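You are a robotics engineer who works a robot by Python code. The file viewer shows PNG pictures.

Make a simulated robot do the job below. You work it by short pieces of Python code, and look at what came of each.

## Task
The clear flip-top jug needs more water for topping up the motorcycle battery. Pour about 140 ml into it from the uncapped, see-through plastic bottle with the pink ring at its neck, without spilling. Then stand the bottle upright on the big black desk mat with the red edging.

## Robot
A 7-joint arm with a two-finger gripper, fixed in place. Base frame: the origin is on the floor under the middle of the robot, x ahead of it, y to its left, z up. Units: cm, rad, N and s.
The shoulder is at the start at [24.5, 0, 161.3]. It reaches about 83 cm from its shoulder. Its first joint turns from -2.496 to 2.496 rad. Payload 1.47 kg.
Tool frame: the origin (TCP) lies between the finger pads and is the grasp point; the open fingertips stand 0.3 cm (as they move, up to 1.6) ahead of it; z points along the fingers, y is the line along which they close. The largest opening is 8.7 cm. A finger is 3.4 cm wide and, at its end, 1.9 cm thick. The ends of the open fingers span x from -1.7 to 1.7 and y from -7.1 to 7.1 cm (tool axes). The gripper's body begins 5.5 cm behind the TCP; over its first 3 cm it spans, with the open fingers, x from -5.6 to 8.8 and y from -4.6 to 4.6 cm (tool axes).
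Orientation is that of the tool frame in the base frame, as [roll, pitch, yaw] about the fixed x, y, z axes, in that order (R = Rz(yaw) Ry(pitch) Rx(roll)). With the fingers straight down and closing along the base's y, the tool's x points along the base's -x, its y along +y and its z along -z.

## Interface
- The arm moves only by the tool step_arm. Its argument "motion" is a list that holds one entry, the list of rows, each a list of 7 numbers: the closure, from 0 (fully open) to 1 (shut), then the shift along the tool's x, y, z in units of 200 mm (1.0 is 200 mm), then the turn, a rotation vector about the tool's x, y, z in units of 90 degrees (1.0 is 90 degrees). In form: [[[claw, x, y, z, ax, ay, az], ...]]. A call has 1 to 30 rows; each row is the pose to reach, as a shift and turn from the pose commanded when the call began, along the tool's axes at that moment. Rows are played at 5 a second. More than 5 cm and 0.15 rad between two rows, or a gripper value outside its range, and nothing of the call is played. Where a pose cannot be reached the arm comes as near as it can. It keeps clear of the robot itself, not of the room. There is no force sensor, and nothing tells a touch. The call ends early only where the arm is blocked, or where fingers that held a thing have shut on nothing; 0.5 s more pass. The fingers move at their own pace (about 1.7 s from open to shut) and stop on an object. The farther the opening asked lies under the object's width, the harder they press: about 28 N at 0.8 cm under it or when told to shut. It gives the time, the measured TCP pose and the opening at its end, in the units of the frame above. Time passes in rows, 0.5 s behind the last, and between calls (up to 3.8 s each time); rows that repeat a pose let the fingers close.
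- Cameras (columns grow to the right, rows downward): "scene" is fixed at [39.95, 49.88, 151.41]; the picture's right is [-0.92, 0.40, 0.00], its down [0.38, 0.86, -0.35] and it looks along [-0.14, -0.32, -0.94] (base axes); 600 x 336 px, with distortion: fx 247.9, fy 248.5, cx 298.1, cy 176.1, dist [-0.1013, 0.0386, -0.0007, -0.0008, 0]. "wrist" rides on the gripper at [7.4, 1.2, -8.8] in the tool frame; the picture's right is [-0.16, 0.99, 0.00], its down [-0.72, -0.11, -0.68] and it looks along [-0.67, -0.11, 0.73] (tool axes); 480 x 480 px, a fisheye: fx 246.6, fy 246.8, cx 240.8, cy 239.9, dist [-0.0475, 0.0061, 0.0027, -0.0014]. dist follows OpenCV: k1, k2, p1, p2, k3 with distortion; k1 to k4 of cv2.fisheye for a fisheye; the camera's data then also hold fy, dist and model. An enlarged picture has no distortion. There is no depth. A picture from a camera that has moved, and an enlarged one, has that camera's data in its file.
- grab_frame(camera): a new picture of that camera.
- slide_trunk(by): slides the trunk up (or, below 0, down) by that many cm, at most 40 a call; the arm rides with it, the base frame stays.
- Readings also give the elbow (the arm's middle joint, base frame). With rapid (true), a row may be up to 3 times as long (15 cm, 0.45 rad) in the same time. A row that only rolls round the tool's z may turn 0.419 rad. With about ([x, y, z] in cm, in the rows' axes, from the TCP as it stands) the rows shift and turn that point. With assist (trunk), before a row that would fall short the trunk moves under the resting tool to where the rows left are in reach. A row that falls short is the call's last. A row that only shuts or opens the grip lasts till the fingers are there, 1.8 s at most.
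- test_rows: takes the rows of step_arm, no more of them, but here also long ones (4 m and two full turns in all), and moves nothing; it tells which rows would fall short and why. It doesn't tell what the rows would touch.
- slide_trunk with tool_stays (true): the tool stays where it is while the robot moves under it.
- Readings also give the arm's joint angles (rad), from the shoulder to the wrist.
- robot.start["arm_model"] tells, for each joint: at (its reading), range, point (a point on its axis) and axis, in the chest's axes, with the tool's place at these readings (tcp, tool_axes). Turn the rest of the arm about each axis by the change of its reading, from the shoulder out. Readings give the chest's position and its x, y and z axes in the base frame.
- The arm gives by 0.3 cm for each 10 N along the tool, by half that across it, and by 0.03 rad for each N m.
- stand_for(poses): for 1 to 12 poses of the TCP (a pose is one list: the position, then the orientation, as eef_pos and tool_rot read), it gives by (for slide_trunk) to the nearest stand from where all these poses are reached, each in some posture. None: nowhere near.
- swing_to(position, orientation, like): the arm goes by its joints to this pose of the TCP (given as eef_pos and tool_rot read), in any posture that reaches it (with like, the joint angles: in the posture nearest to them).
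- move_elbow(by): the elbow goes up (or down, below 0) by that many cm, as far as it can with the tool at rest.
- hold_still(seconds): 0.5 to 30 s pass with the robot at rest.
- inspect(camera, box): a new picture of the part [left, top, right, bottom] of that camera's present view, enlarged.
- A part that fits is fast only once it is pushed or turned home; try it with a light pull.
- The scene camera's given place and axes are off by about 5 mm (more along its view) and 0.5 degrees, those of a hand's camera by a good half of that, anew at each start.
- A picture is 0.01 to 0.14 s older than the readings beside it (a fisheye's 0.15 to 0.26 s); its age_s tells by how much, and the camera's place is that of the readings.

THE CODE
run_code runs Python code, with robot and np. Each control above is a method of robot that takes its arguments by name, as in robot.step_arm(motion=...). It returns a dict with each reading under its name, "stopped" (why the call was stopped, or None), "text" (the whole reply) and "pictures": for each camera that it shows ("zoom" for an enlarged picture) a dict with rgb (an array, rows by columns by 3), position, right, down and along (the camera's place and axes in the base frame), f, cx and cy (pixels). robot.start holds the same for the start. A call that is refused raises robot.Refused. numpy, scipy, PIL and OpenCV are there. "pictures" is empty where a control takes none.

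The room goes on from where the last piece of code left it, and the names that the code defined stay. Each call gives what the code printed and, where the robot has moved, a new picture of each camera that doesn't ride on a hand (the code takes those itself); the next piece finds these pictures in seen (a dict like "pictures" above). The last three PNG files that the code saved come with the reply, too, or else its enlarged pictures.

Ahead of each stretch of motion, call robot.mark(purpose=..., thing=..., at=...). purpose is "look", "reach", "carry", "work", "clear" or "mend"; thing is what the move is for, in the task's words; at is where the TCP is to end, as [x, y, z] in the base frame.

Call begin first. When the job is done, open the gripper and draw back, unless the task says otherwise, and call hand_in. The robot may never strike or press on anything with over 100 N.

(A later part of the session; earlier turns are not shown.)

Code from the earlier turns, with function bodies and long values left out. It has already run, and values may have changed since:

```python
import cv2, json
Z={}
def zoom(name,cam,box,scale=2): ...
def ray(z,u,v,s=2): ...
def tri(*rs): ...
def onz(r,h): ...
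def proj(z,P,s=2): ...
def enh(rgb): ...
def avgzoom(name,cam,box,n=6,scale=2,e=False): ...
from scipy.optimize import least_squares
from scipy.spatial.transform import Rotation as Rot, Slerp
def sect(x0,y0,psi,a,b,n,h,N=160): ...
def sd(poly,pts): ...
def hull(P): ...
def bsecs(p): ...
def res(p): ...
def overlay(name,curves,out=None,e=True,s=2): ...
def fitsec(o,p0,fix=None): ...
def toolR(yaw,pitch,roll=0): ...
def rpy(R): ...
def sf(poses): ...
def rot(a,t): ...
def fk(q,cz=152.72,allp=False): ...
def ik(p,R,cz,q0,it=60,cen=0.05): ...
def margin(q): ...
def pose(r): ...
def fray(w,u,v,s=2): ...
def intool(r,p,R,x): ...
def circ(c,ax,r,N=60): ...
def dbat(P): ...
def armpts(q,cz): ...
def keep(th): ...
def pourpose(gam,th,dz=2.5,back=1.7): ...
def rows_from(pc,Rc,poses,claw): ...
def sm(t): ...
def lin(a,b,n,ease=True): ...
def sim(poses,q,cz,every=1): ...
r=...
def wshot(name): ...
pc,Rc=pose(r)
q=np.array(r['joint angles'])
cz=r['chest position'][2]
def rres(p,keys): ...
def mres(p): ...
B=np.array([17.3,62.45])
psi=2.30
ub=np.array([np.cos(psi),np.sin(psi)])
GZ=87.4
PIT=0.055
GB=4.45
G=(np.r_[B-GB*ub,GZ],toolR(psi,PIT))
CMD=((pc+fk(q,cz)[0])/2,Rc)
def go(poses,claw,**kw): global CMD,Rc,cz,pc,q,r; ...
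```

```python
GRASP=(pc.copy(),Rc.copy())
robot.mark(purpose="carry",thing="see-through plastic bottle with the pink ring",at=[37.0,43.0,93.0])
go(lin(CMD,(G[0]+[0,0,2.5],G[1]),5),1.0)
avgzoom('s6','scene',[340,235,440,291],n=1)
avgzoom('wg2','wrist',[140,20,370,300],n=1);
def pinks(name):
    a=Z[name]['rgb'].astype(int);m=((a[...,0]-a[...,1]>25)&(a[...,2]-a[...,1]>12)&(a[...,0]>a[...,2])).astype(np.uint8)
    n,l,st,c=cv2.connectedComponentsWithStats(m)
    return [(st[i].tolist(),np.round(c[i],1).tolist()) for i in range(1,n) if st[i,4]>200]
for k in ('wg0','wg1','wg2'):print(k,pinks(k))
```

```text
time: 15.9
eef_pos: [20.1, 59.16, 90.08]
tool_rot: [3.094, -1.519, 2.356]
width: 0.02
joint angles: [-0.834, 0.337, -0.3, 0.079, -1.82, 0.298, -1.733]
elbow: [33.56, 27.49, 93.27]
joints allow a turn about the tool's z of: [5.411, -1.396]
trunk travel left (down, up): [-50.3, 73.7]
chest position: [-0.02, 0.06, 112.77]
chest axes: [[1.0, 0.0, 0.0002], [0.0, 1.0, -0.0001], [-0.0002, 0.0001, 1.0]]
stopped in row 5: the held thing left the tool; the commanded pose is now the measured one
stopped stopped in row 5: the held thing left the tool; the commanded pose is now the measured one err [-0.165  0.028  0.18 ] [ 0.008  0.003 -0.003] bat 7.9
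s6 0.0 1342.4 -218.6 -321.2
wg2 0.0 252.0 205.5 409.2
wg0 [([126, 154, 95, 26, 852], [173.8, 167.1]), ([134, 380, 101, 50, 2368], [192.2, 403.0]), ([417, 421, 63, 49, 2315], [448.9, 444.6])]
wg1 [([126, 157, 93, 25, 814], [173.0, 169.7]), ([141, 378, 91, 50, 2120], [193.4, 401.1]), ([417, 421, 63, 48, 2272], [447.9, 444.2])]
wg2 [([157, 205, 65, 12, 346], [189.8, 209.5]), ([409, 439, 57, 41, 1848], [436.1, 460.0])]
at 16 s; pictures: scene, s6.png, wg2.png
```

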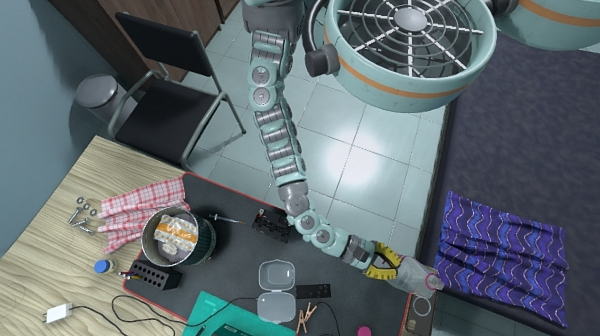

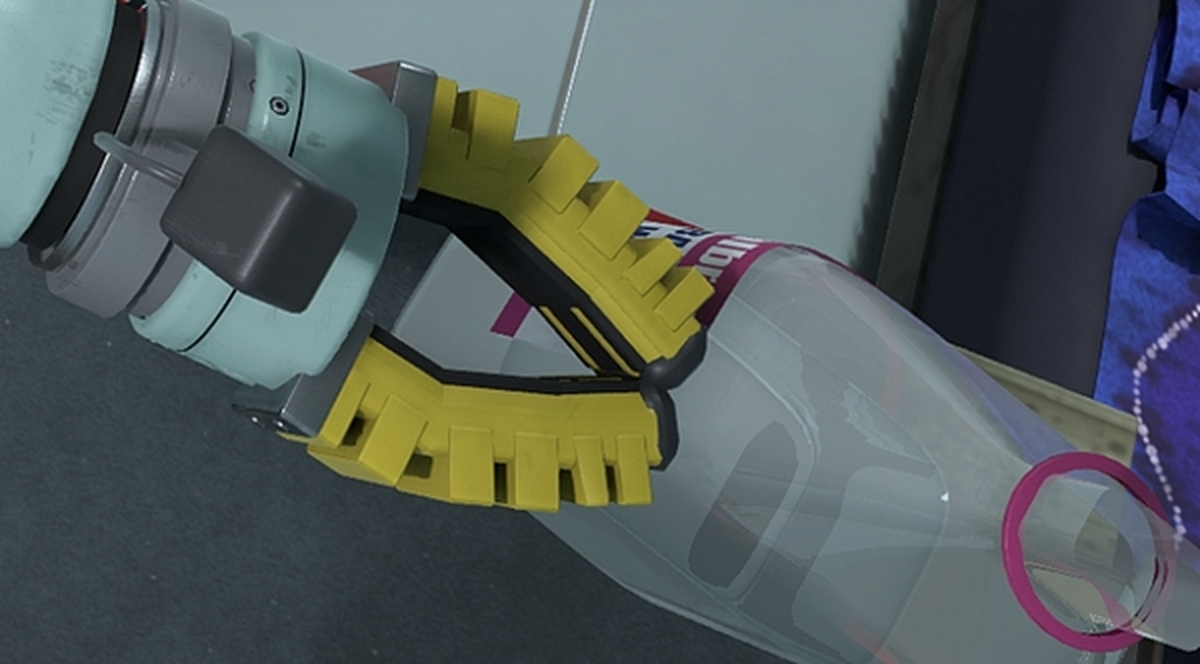

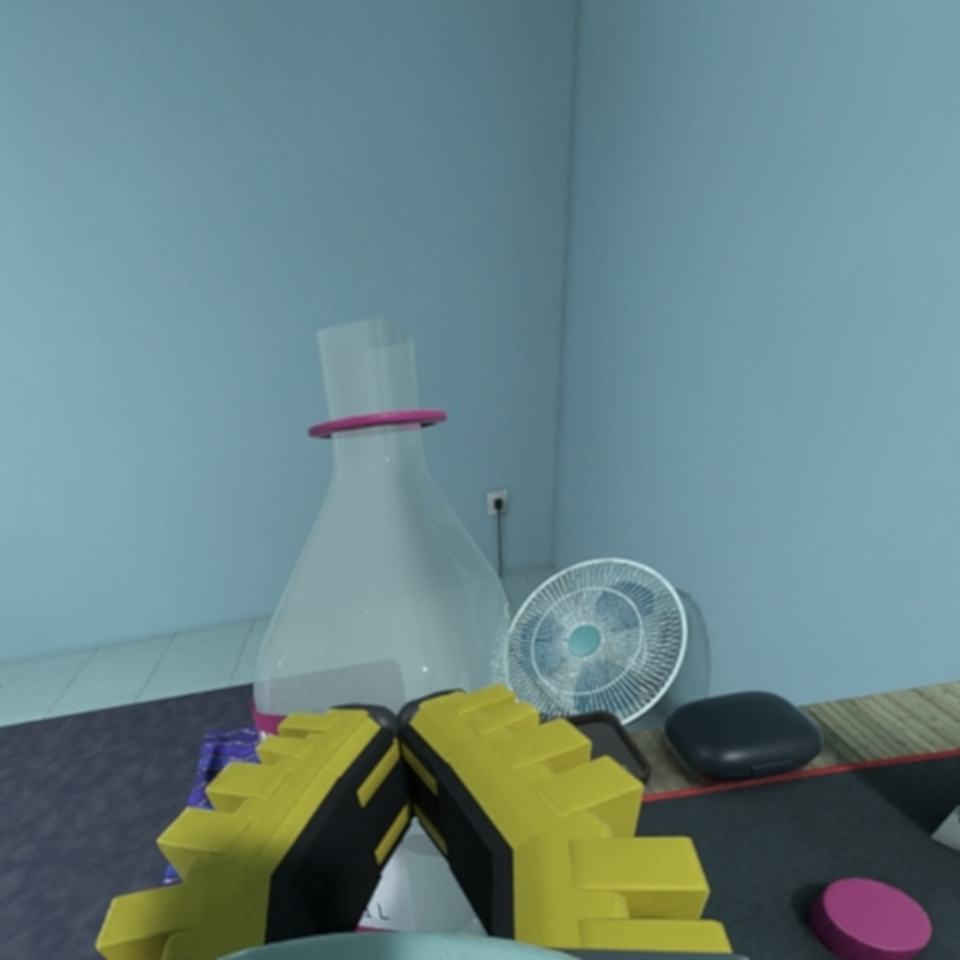

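```python
CMD=(pc.copy(),Rc.copy())
avgzoom('s7','scene',[345,235,465,302],n=1)
avgzoom('wg3','wrist',[140,20,370,300],n=1)
w4=wshot('w4')
print(pinks('wg3'))
```

```text
s7 0.0 1110.2 -203.5 -266.0
wg3 0.0 252.0 205.5 409.2
[([157, 205, 65, 12, 336], [189.8, 209.5]), ([410, 439, 56, 41, 1819], [436.3, 460.0])]
at 16 s; pictures: s7.png, wg3.png, w4.png
```

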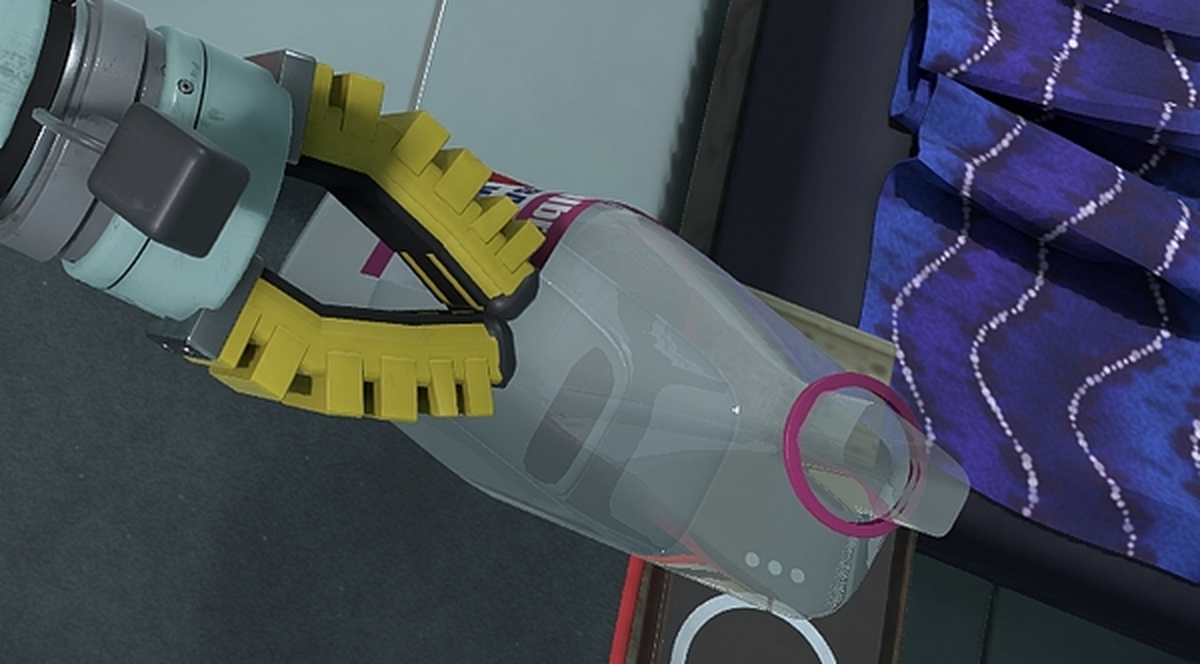

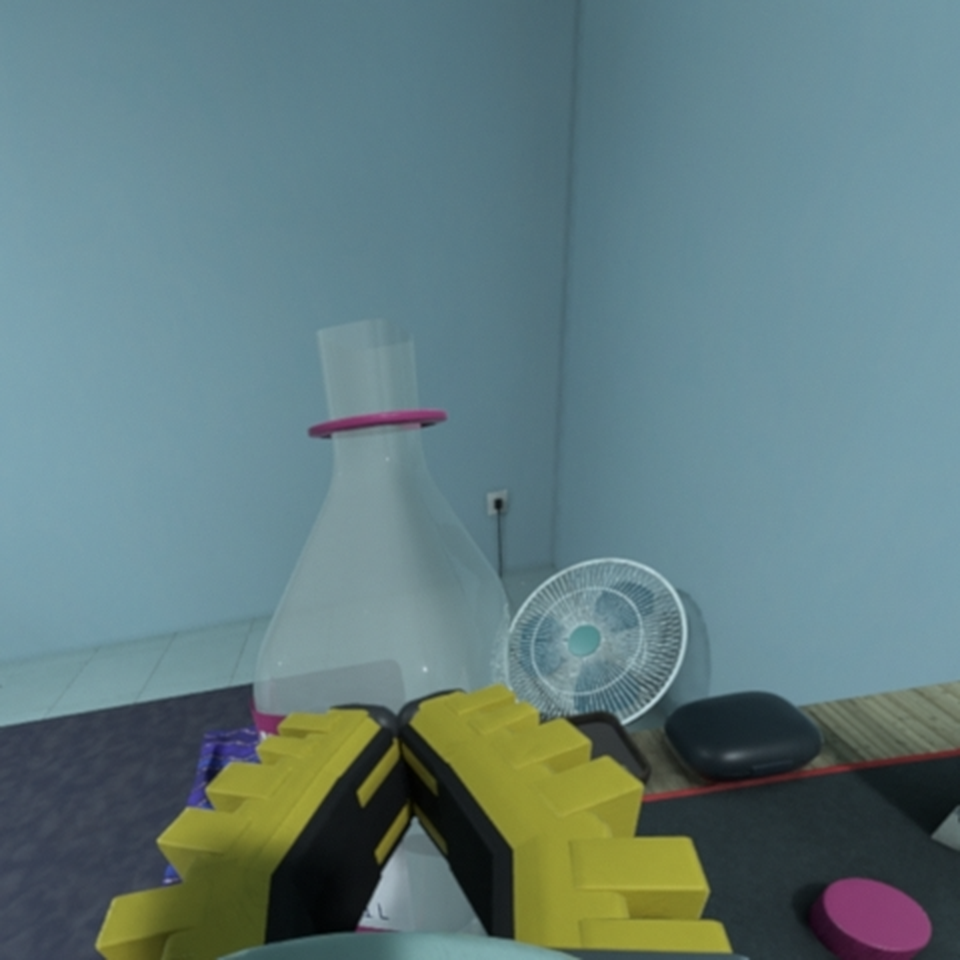

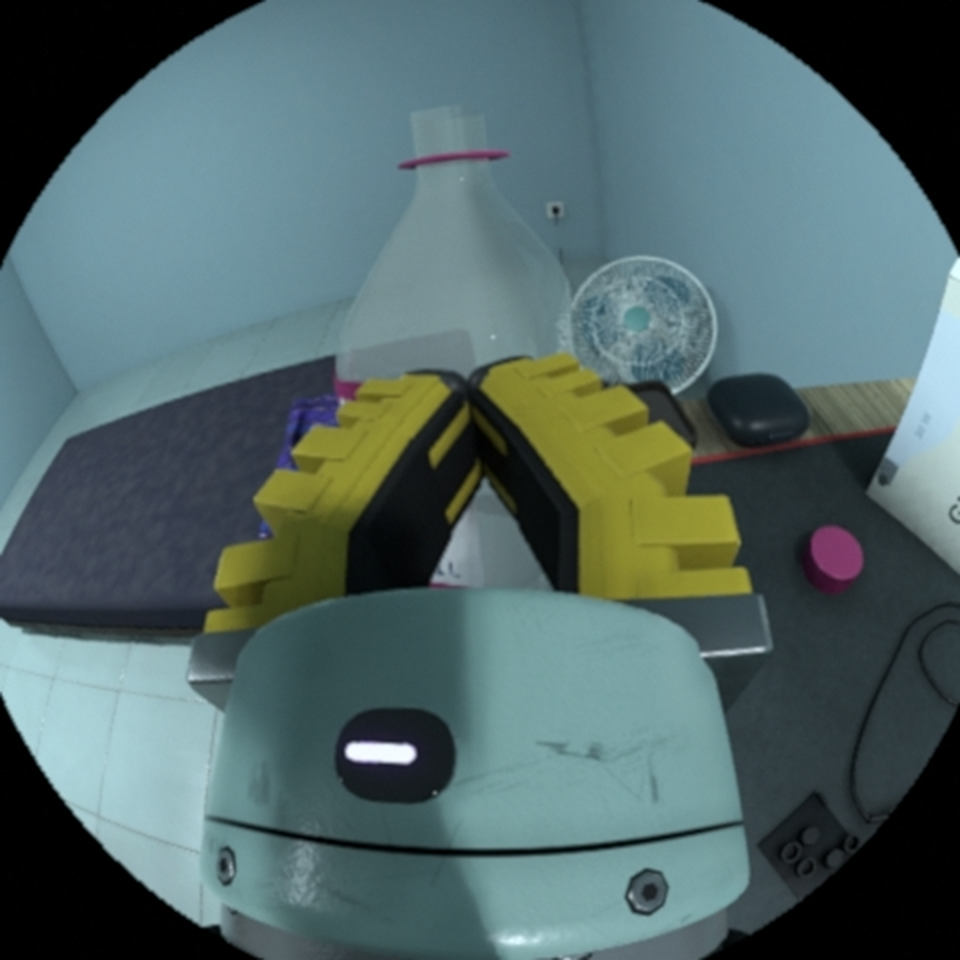

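```python
PROF=[(0.951,0),(1,1),(1,13.9),(0.9,15.2),(0.31,18.6),(0.295,21.0)]
def bmodel(x):
    R=Rot.from_euler('xyz',x[3:6]).as_matrix()
    secs=[sect(0,0,0,5.33*s,3.09*s,4.78,h)@R.T+x[:3] for s,h in PROF]
    ring=sect(0,0,0,1.8,1.8,2,19.35)@R.T+x[:3]
    return secs,ring,R
sil={'s7':[(283,268),(305,225),(325,197),(420,447),(480,490),(560,522),(660,558),(770,607),(820,618),(850,595),(880,545),(600,200),(650,217),(720,268)],
     'wg3':[(254,690),(260,655),(505,620)]}
rg={'s7':[(784,445),(795,405),(850,373),(895,388),(915,505),(865,537),(815,515),(793,485)],'wg3':[(308,433),(446,415),(378,413)]}
mo={'s7':[(969,487),(958,518),(945,536),(950,462)],'wg3':[(317,333),(345,324),(380,319),(412,338)]}
def pres(x):
    secs,ring,R=bmodel(x);P=np.vstack(secs[:5])
    o=[sd(hull(proj(k,P)),v) for k,v in sil.items()]
    o+=[sd(hull(proj(k,np.vstack([ring+.1*R[:,2],ring-.1*R[:,2]]))),v) for k,v in rg.items()]
    o+=[sd(hull(proj(k,secs[-1])),v) for k,v in mo.items()]
    return np.concatenate(o)
f=least_squares(pres,[17,62.3,76.6,0,0.2,2.3],loss='soft_l1',f_scale=3,diff_step=1e-4,x_scale=[1,1,1,.05,.05,.05])
print(f.x,np.degrees(f.x[3:]),np.round(f.fun,1))
secs,ring,Rb=bmodel(f.x);i=secs[0][:,2].argmin();print('low',secs[0][i],secs[0][:,2].max())
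tip=pc+Rc@[0,0,1.4];print('tip in bottle',[Rb.T@(tip+Rc[:,0]*d-f.x[:3]) for d in(-1.7,0,1.7)])
overlay('s7',secs+[ring]);overlay('wg3',secs+[ring])
XL=f.x.copy()
```

```text
[16.392 61.584 76.687  0.011  0.183  2.073] [  0.655  10.507 118.787] [ -3.7  -0.6  -2.1   4.8   3.   -1.2  -6.3  -3.1  -1.1 -11.2 -11.5   4.6   4.2   0.8  -6.1 -10.    5.8  -6.6  -7.7  -2.9   1.7  -3.2  -2.7  -5.7
  -6.2  -5.9   9.8   0.3  -1.7  -0.1  -0.9  -4.4  -3.4  -0.2   4.5   9. ]
low [15.064 66.521 75.752] 77.6219759789013
tip in bottle [array([-4.71 , -1.656, 10.967]), array([-4.937, -1.612, 12.652]), array([-5.163, -1.568, 14.336])]
at 16 s; pictures: s7_o.png, wg3_o.png
```

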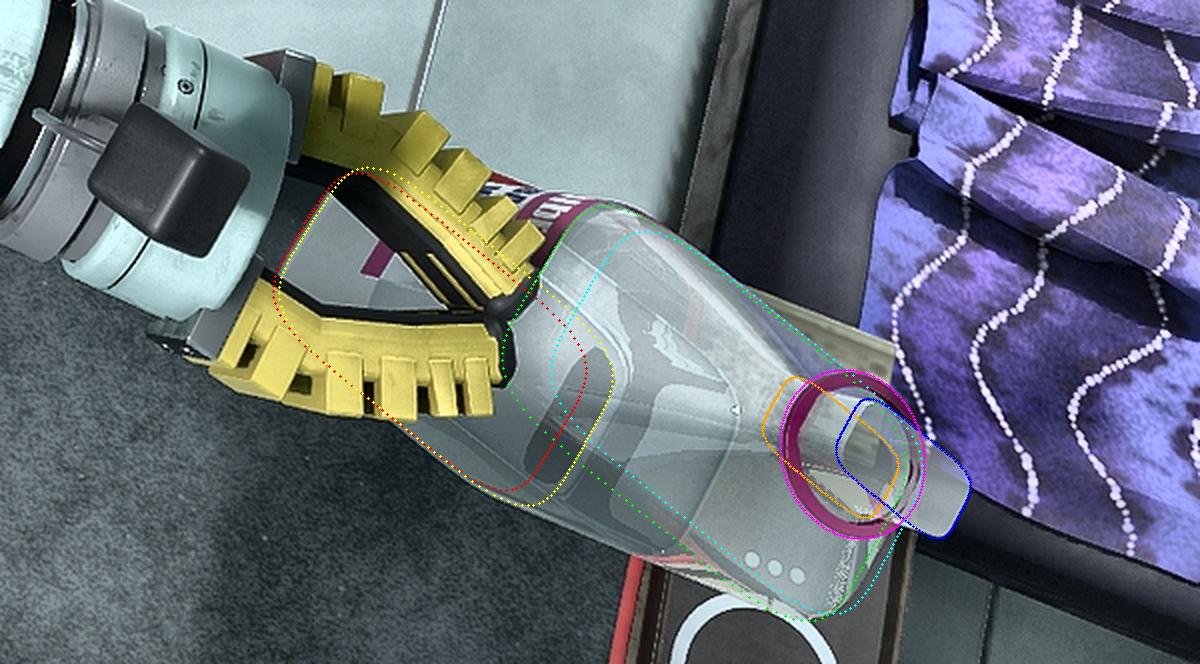

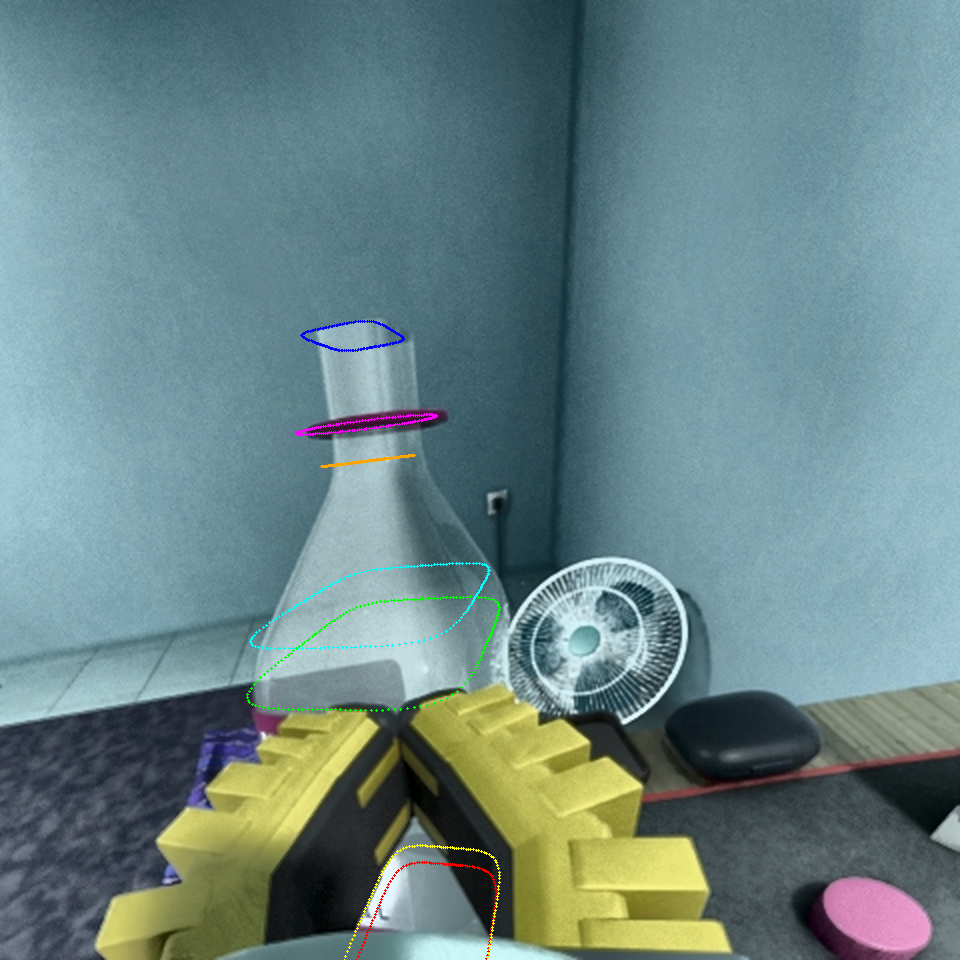

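```python
u2=np.array([np.cos(XL[5]),np.sin(XL[5]),0])
poses=[]
for t in sm(np.arange(1,11)/10):
    a=XL[4]*(1-t)
    h=lambda a:np.array([-10.3*np.cos(a)+11*np.sin(a),10.3*np.sin(a)+11*np.cos(a)])
    d=h(a)-h(XL[4]);poses.append((CMD[0]+u2*(d[0]-0.3*t)+[0,0,d[1]],CMD[1]))
e=(poses[-1][0]-u2*1.0,toolR(np.radians(124),PIT))
poses+=lin(poses[-1],e,6)
claws=[1.0]*13+[0.3]*3
sim(poses,q,cz,3)
robot.mark(purpose="mend",thing="see-through plastic bottle with the pink ring",at=list(map(float,e[0])))
go(poses+[e]*3,claws+[0.3]*3)
avgzoom('s8','scene',[325,230,440,294],n=1)
w5=wshot('w5')
avgzoom('wg4','wrist',[140,20,370,300],n=1);
```

```text
0 [20.135 59.096 90.038] [-0.821  0.335 -0.307  0.08  -1.835  0.3   -1.725] 0.0 m 0.64 bat 7.9
3 [20.537 58.365 89.53 ] [-0.762  0.319 -0.333  0.087 -1.891  0.306 -1.719] 0.0 m 0.59 bat 7.3
6 [21.049 57.433 88.785] [-0.695  0.3   -0.361  0.094 -1.956  0.314 -1.718] 0.0 m 0.54 bat 6.4
9 [21.294 56.988 88.386] [-0.667  0.29  -0.37   0.098 -1.985  0.319 -1.718] 0.0 m 0.52 bat 5.9
12 [21.534 56.55  88.386] [-0.531  0.239 -0.46   0.119 -2.205  0.304 -1.661] 0.0 m 0.34 bat 5.9
15 [21.775 56.111 88.386] [-0.439  0.178 -0.53   0.147 -2.439  0.303 -1.614] 0.0 m 0.2 bat 6.2
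time: 19.8
eef_pos: [21.75, 56.16, 88.21]
tool_rot: [3.095, -1.515, 2.202]
width: 6.25
joint angles: [-0.707, 0.183, -0.407, 0.222, -2.328, 0.325, -1.496]
elbow: [29.09, 22.92, 89.04]
joints allow a turn about the tool's z of: [5.76, -1.571]
trunk travel left (down, up): [-50.3, 73.7]
chest position: [-0.03, 0.07, 112.77]
chest axes: [[1.0, 0.0, 0.0], [0.0, 1.0, 0.0], [0.0, 0.0, 1.0]]
stopped None err [-0.025  0.049 -0.176] [-0.009 -0.001 -0.002] bat 6.1
s8 0.0 1179.7 -120.1 -257.6
wg4 0.0 252.0 205.5 409.2
at 20 s; pictures: scene, s8.png, w5.png, wg4.png
```

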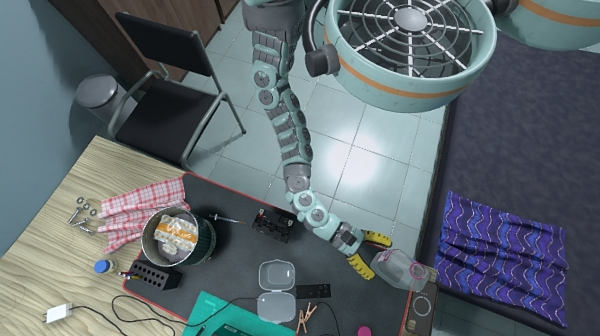

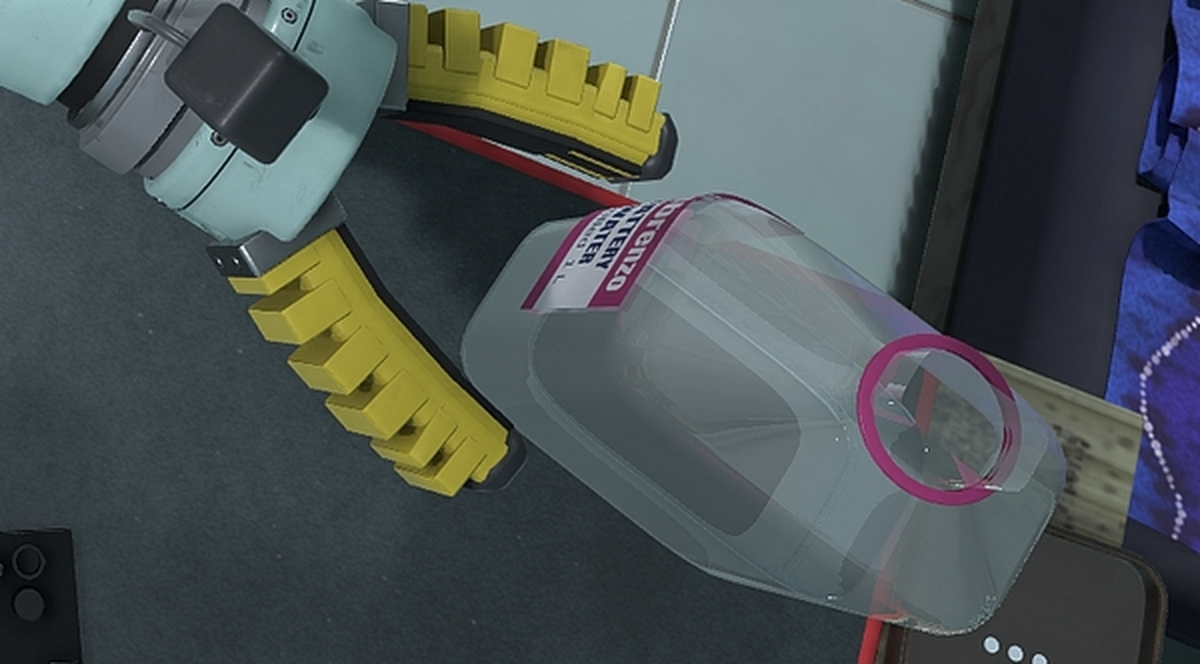

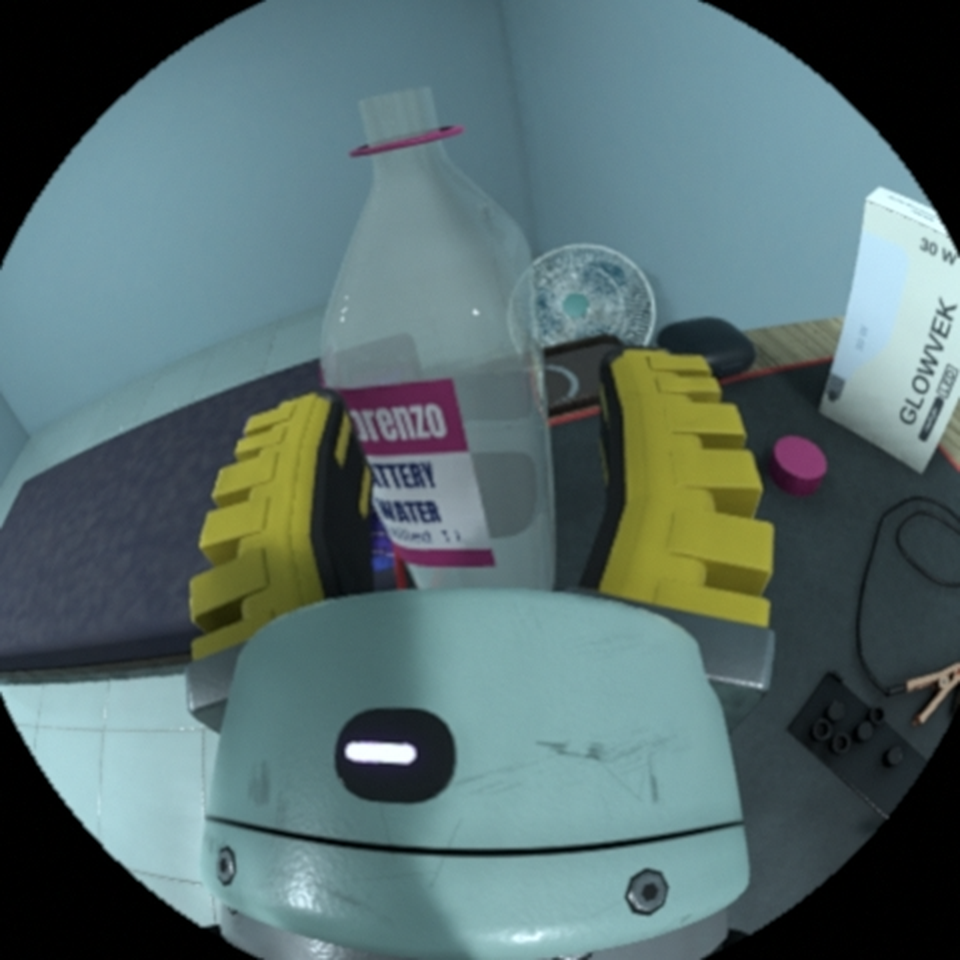

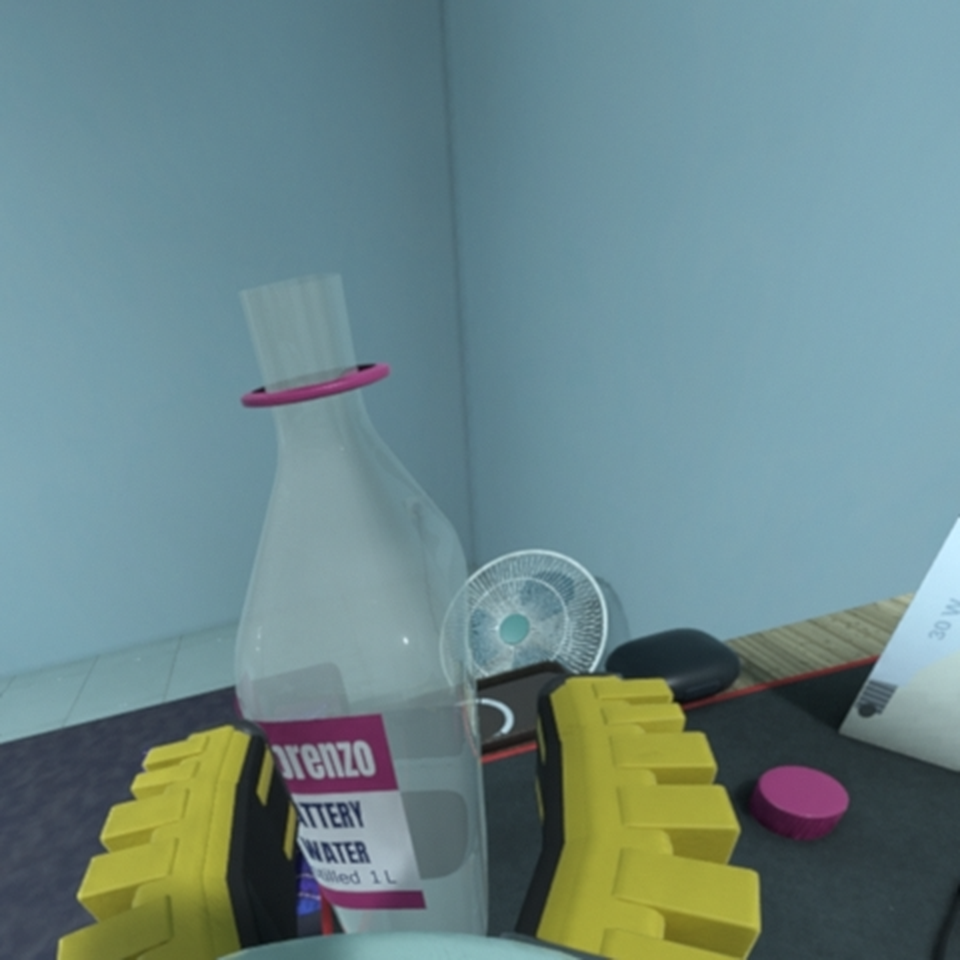

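```python
def tl(name,uv,x,P=None):
    p,R=P or (pc,Rc);return intool(ray(name,*uv),p,R,x)
print('free .3')
for a,b in zip([(408,98),(478,106),(580,137),(643,165),(668,168)],[(335,228),(375,292),(452,375),(508,425),(526,445)]):
    A=tl('s8',a,1.6);Bq=tl('s8',b,1.6);print(A,Bq,'half',(Bq[1]-A[1])/2,'mid',(A+Bq)/2)
print('grasp')
for a,b in zip([(385,185),(450,195),(580,238),(670,250)],[(335,340),(405,403),(520,470),(580,520)]):
    A=tl('s5',a,1.6,GRASP);Bq=tl('s5',b,1.6,GRASP);print(A,Bq,'half',(Bq[1]-A[1])/2,'mid',(A+Bq)/2)
print('label corner',tl('s5',(527,399),1.5,GRASP))
avgzoom('s9','scene',[362,243,436,292],n=2,e=True)
avgzoom('s10','scene',[342,228,402,282],n=2,e=True)
avgzoom('wg5','wrist',[140,100,340,300],n=2,e=True);
```

```text
free .3
[ 1.6   -2.286 -4.923] [ 1.6    1.498 -4.996] half 1.891908648963331 mid [ 1.6   -0.394 -4.959]
[ 1.6   -3.092 -3.327] [ 1.6    2.282 -3.441] half 2.6872181506731785 mid [ 1.6   -0.405 -3.384]
[ 1.6   -3.842 -0.787] [ 1.6    2.946 -0.936] half 3.393680076762025 mid [ 1.6   -0.448 -0.862]
[ 1.6   -4.109  0.872] [1.6   3.211 0.75 ] half 3.659941916512495 mid [ 1.6   -0.449  0.811]
[ 1.6   -4.392  1.441] [1.6   3.375 1.328] half 3.883769088102545 mid [ 1.6   -0.508  1.385]
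grasp
[ 1.6   -2.006 -4.96 ] [ 1.6    1.519 -4.934] half 1.7625771619089705 mid [ 1.6   -0.243 -4.947]
[ 1.6   -2.409 -3.562] [ 1.6    2.103 -3.121] half 2.2556481124101846 mid [ 1.6   -0.153 -3.342]
[ 1.6   -2.748 -0.623] [ 1.6    2.353 -0.41 ] half 2.5503954990085687 mid [ 1.6   -0.198 -0.516]
[ 1.6   -3.342  1.296] [1.6   2.767 1.08 ] half 3.0544256282863262 mid [ 1.6   -0.287  1.188]
label corner [ 1.5    0.912 -0.665]
s9 0.39977744310575636 1531.0 -347.7 -418.5
s10 0.40041248326639894 1436.2 -140.3 -302.5
wg5 3.533344184027778 477.1 242.0 344.1
at 20 s; pictures: s9.png, s10.png, wg5.png
```

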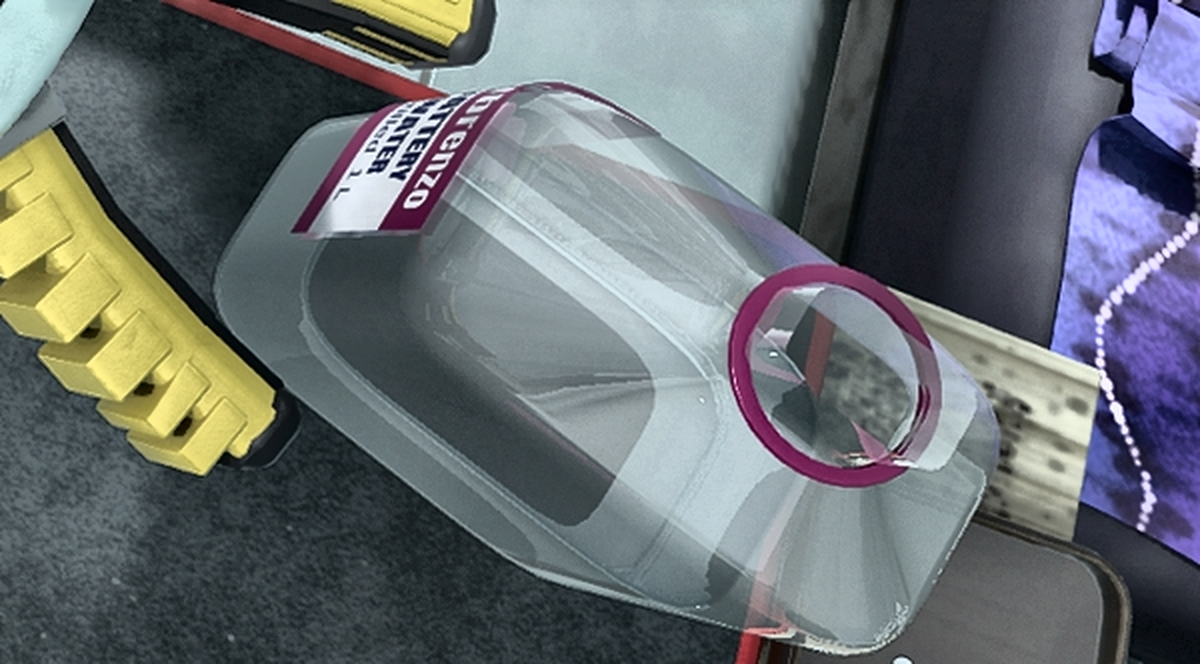

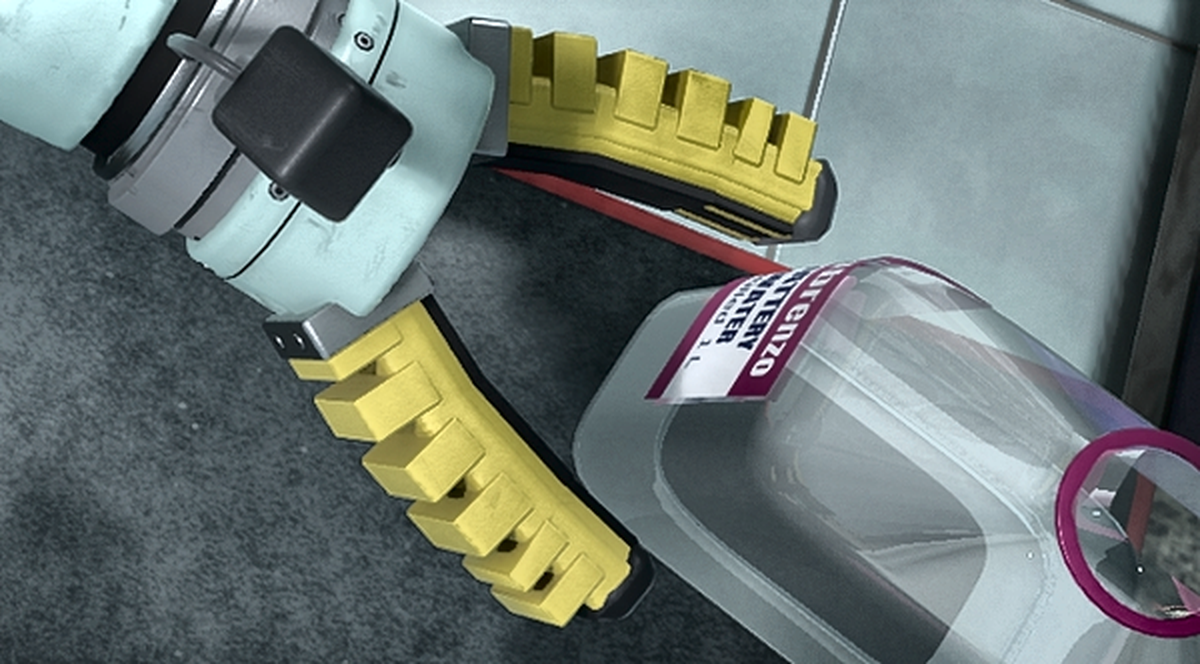

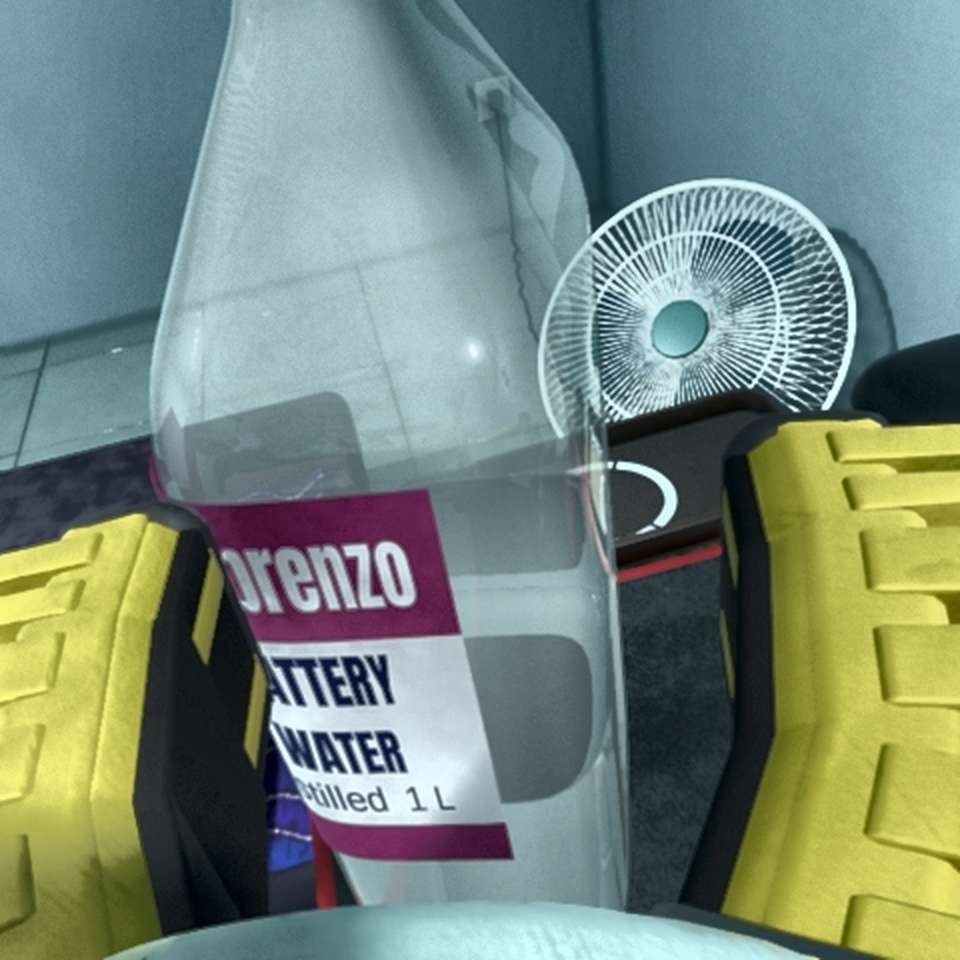

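```python
sil={'s9':[(214,282),(230,235),(270,177),(305,133),(330,120),(235,340),(300,400),(400,480),(470,535),(530,575),(700,617),(850,652),(900,638),(940,570),(985,490),(999,440),(975,385),(750,198),(660,130),(560,84),(480,91)]}
rg={'s9':[(729,360),(745,305),(820,264),(890,290),(932,345),(943,395),(915,462),(850,487),(780,462),(742,415)]}
def pres(x):
    secs,ring,R=bmodel(np.array([x[0],x[1],75.7,0,0,x[2]]));P=np.vstack(secs[:5])
    o=[sd(hull(proj(k,P)),v) for k,v in sil.items()]
    o+=[sd(hull(proj(k,np.vstack([ring+.1*R[:,2],ring-.1*R[:,2]]))),v) for k,v in rg.items()]
    return np.concatenate(o)
f=least_squares(pres,[16.5,61.5,2.1],loss='soft_l1',f_scale=3,diff_step=1e-4);print(f.x,np.degrees(f.x[2]),np.round(f.fun,1))
X2=f.x
secs,ring,Rb=bmodel(np.array([X2[0],X2[1],75.7,0,0,X2[2]]))
overlay('s9',secs+[ring]);overlay('wg4',secs+[ring])
P,e=tri(ray('s9',420,231),ray('wg5',428,490));print('label corner',P,e,Rb.T@(P-[X2[0],X2[1],75.7]))
P,e=tri(ray('s9',290,233),ray('wg5',513,859));print('label corner',P,e,Rb.T@(P-[X2[0],X2[1],75.7]))
P,e=tri(ray('s9',836,376),ray('wg4',316,386));print('ring',P,e,Rb.T@(P-[X2[0],X2[1],75.7]))
psi=X2[2];ub=np.array([np.cos(psi),np.sin(psi)]);rb=np.array([ub[1],-ub[0]])
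B=X2[:2]+0.3*rb;GB=2.95
for GZ in (85,86):
    G=(np.r_[B-GB*ub,GZ],toolR(psi,0.015))
    qq=sim(lin(CMD,G,6),q,cz,5);print(armpts(qq,cz)[:,2].min())
    print(robot.test_rows(motion=[rows_from(*CMD,lin(CMD,G,6),0)])['text'])
```

```text
[16.479 61.513  2.044] 117.1191824749149 [-0.5  0.5 -0.8 -0.9  0.4  1.8  0.9  0.2  0.2 -0.7 -5.  -4.6  1.1 -4.2 -4.4 -2.7 -1.   1.4  4.8  2.   4.3 -5.1 -9.5 -6.3 -4.  -1.7  0.8  1.8  3.2
  2.  -1. ]
label corner [19.955 57.523 89.084] [np.float64(0.0914802733383864), np.float64(0.09148027333837751)] [-5.135 -1.275 13.384]
label corner [19.845 57.489 80.368] [np.float64(0.15473479139533125), np.float64(0.1547347913953368)] [-5.116 -1.162  4.668]
ring [16.509 61.68  94.991] [np.float64(0.0602973964817313), np.float64(0.06029739648173128)] [ 0.135 -0.104 19.291]
0 [21.502 56.327 88.135] [-0.726  0.186 -0.398  0.219 -2.305  0.319 -1.502] 0.0 m 0.46 bat 6.0
5 [18.091 59.024 85.   ] [-0.96   0.228 -0.305  0.147 -1.798  0.199 -1.87 ] 0.0 m 0.65 bat 7.8
85.0824101214413
every row is in reach
0 [21.502 56.327 88.209] [-0.726  0.185 -0.399  0.22  -2.309  0.32  -1.498] 0.0 m 0.46 bat 6.1
5 [18.091 59.024 86.   ] [-0.935  0.221 -0.328  0.161 -1.912  0.201 -1.78 ] 0.0 m 0.6 bat 8.1
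86.0822810216215
every row is in reach
at 20 s; pictures: scene, s9_o.png, wg4_o.png
```

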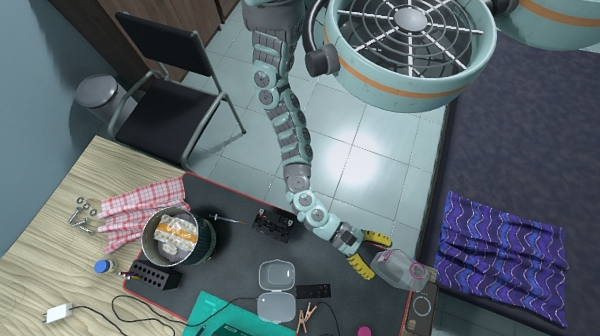

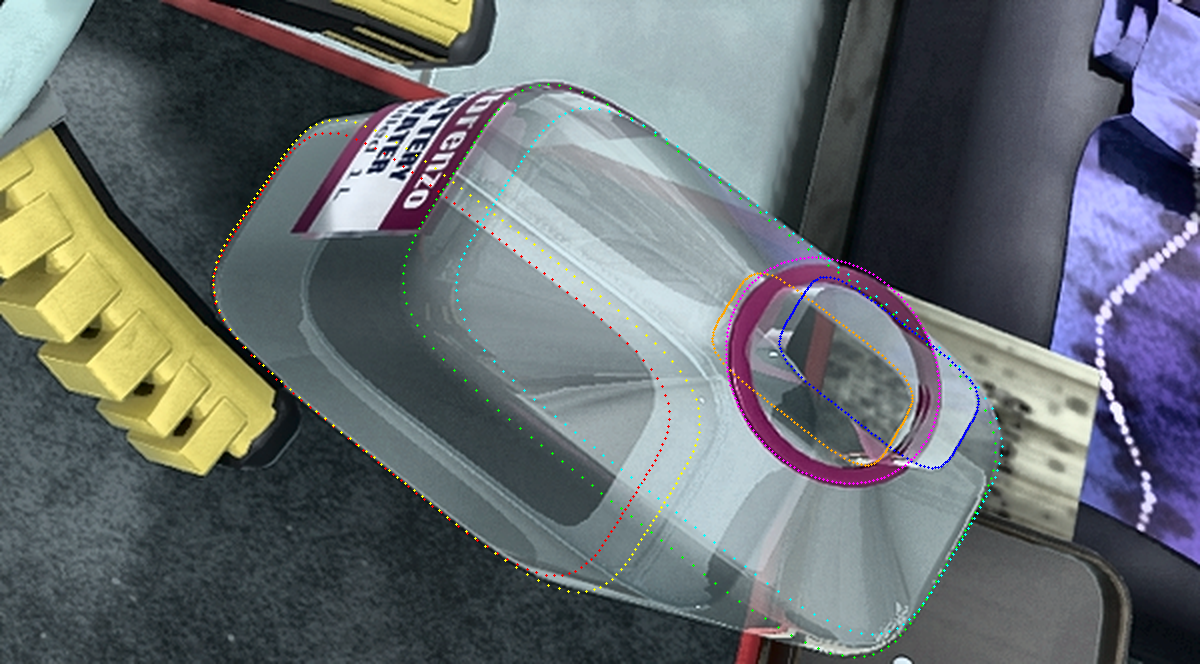

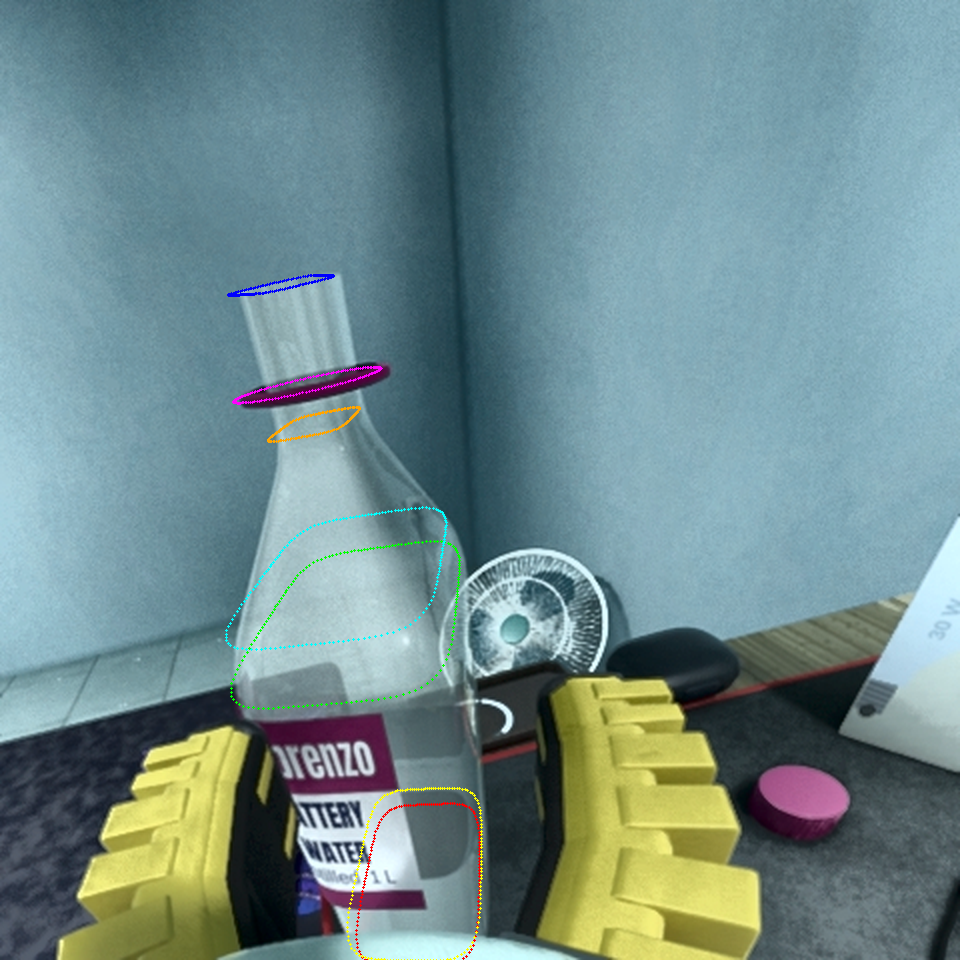

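```python
B=X2[:2]+0.4*rb;GB=2.8;GZ=85.3;PIT=0.01
G=(np.r_[B-GB*ub,GZ],toolR(psi,PIT))
n=10;ts=np.arange(1,n+1)/n;s=Slerp([0,1],Rot.from_matrix([CMD[1],G[1]]))
d=G[0]-CMD[0];u3=np.r_[ub,0];df=(d@u3)*u3;dl=d-df
poses=[(CMD[0]+dl*sm(t/0.7)+df*sm((t-0.25)/0.75),s(float(sm(t/0.6))).as_matrix()) for t in ts]
sim(poses,q,cz,2)
robot.mark(purpose="mend",thing="see-through plastic bottle with the pink ring",at=list(map(float,G[0])))
go(poses,0)
avgzoom('s11','scene',[345,232,440,295],n=1)
avgzoom('wh0','wrist',[140,0,370,300],n=1);print(pinks('wh0'))
print('label corner in tool',Rc.T@(np.array([19.9,57.5,85.3])-pc),'centre',Rc.T@(np.r_[X2[:2],85.3]-pc))
```

```text
0 [21.684 56.065 88.215] [-0.72   0.18  -0.402  0.227 -2.324  0.326 -1.492] 0.0 m 0.45 bat 6.0
2 [21.101 55.829 87.172] [-0.766  0.157 -0.393  0.239 -2.3    0.306 -1.536] 0.0 m 0.47 bat 5.9
4 [19.931 56.455 85.912] [-0.823  0.159 -0.375  0.22  -2.182  0.26  -1.643] 0.0 m 0.51 bat 6.8
6 [18.821 57.818 85.3  ] [-0.883  0.193 -0.345  0.179 -1.988  0.221 -1.767] 0.0 m 0.57 bat 7.3
8 [18.209 59.012 85.3  ] [-0.953  0.226 -0.309  0.15  -1.814  0.201 -1.857] 0.0 m 0.64 bat 7.7
9 [18.111 59.203 85.3  ] [-0.97   0.231 -0.3    0.146 -1.782  0.199 -1.871] 0.0 m 0.66 bat 7.8
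time: 22.2
eef_pos: [18.14, 59.3, 85.09]
tool_rot: [3.102, -1.563, 2.083]
width: 8.72
joint angles: [-0.89, 0.237, -0.34, 0.12, -1.752, 0.194, -1.962]
elbow: [27.57, 24.44, 88.69]
joints allow a turn about the tool's z of: [5.934, -1.222]
trunk travel left (down, up): [-50.3, 73.7]
chest position: [-0.03, 0.08, 112.77]
chest axes: [[1.0, 0.0, 0.0], [0.0, 1.0, 0.0001], [0.0, -0.0001, 1.0]]
stopped None err [ 0.029  0.097 -0.21 ] [-0.001  0.002 -0.   ] bat 7.8
s11 0.0 1200.0 -176.4 -272.6
wh0 0.0 164.4 127.2 352.5
[([45, 107, 82, 28, 828], [84.2, 117.0]), ([54, 309, 87, 49, 1945], [104.4, 330.7]), ([265, 333, 36, 28, 780], [281.6, 345.9])]
label corner in tool [ 0.191  0.748 -2.405] centre [ 0.231 -0.472  2.725]
at 22 s; pictures: scene, s11.png, wh0.png
```

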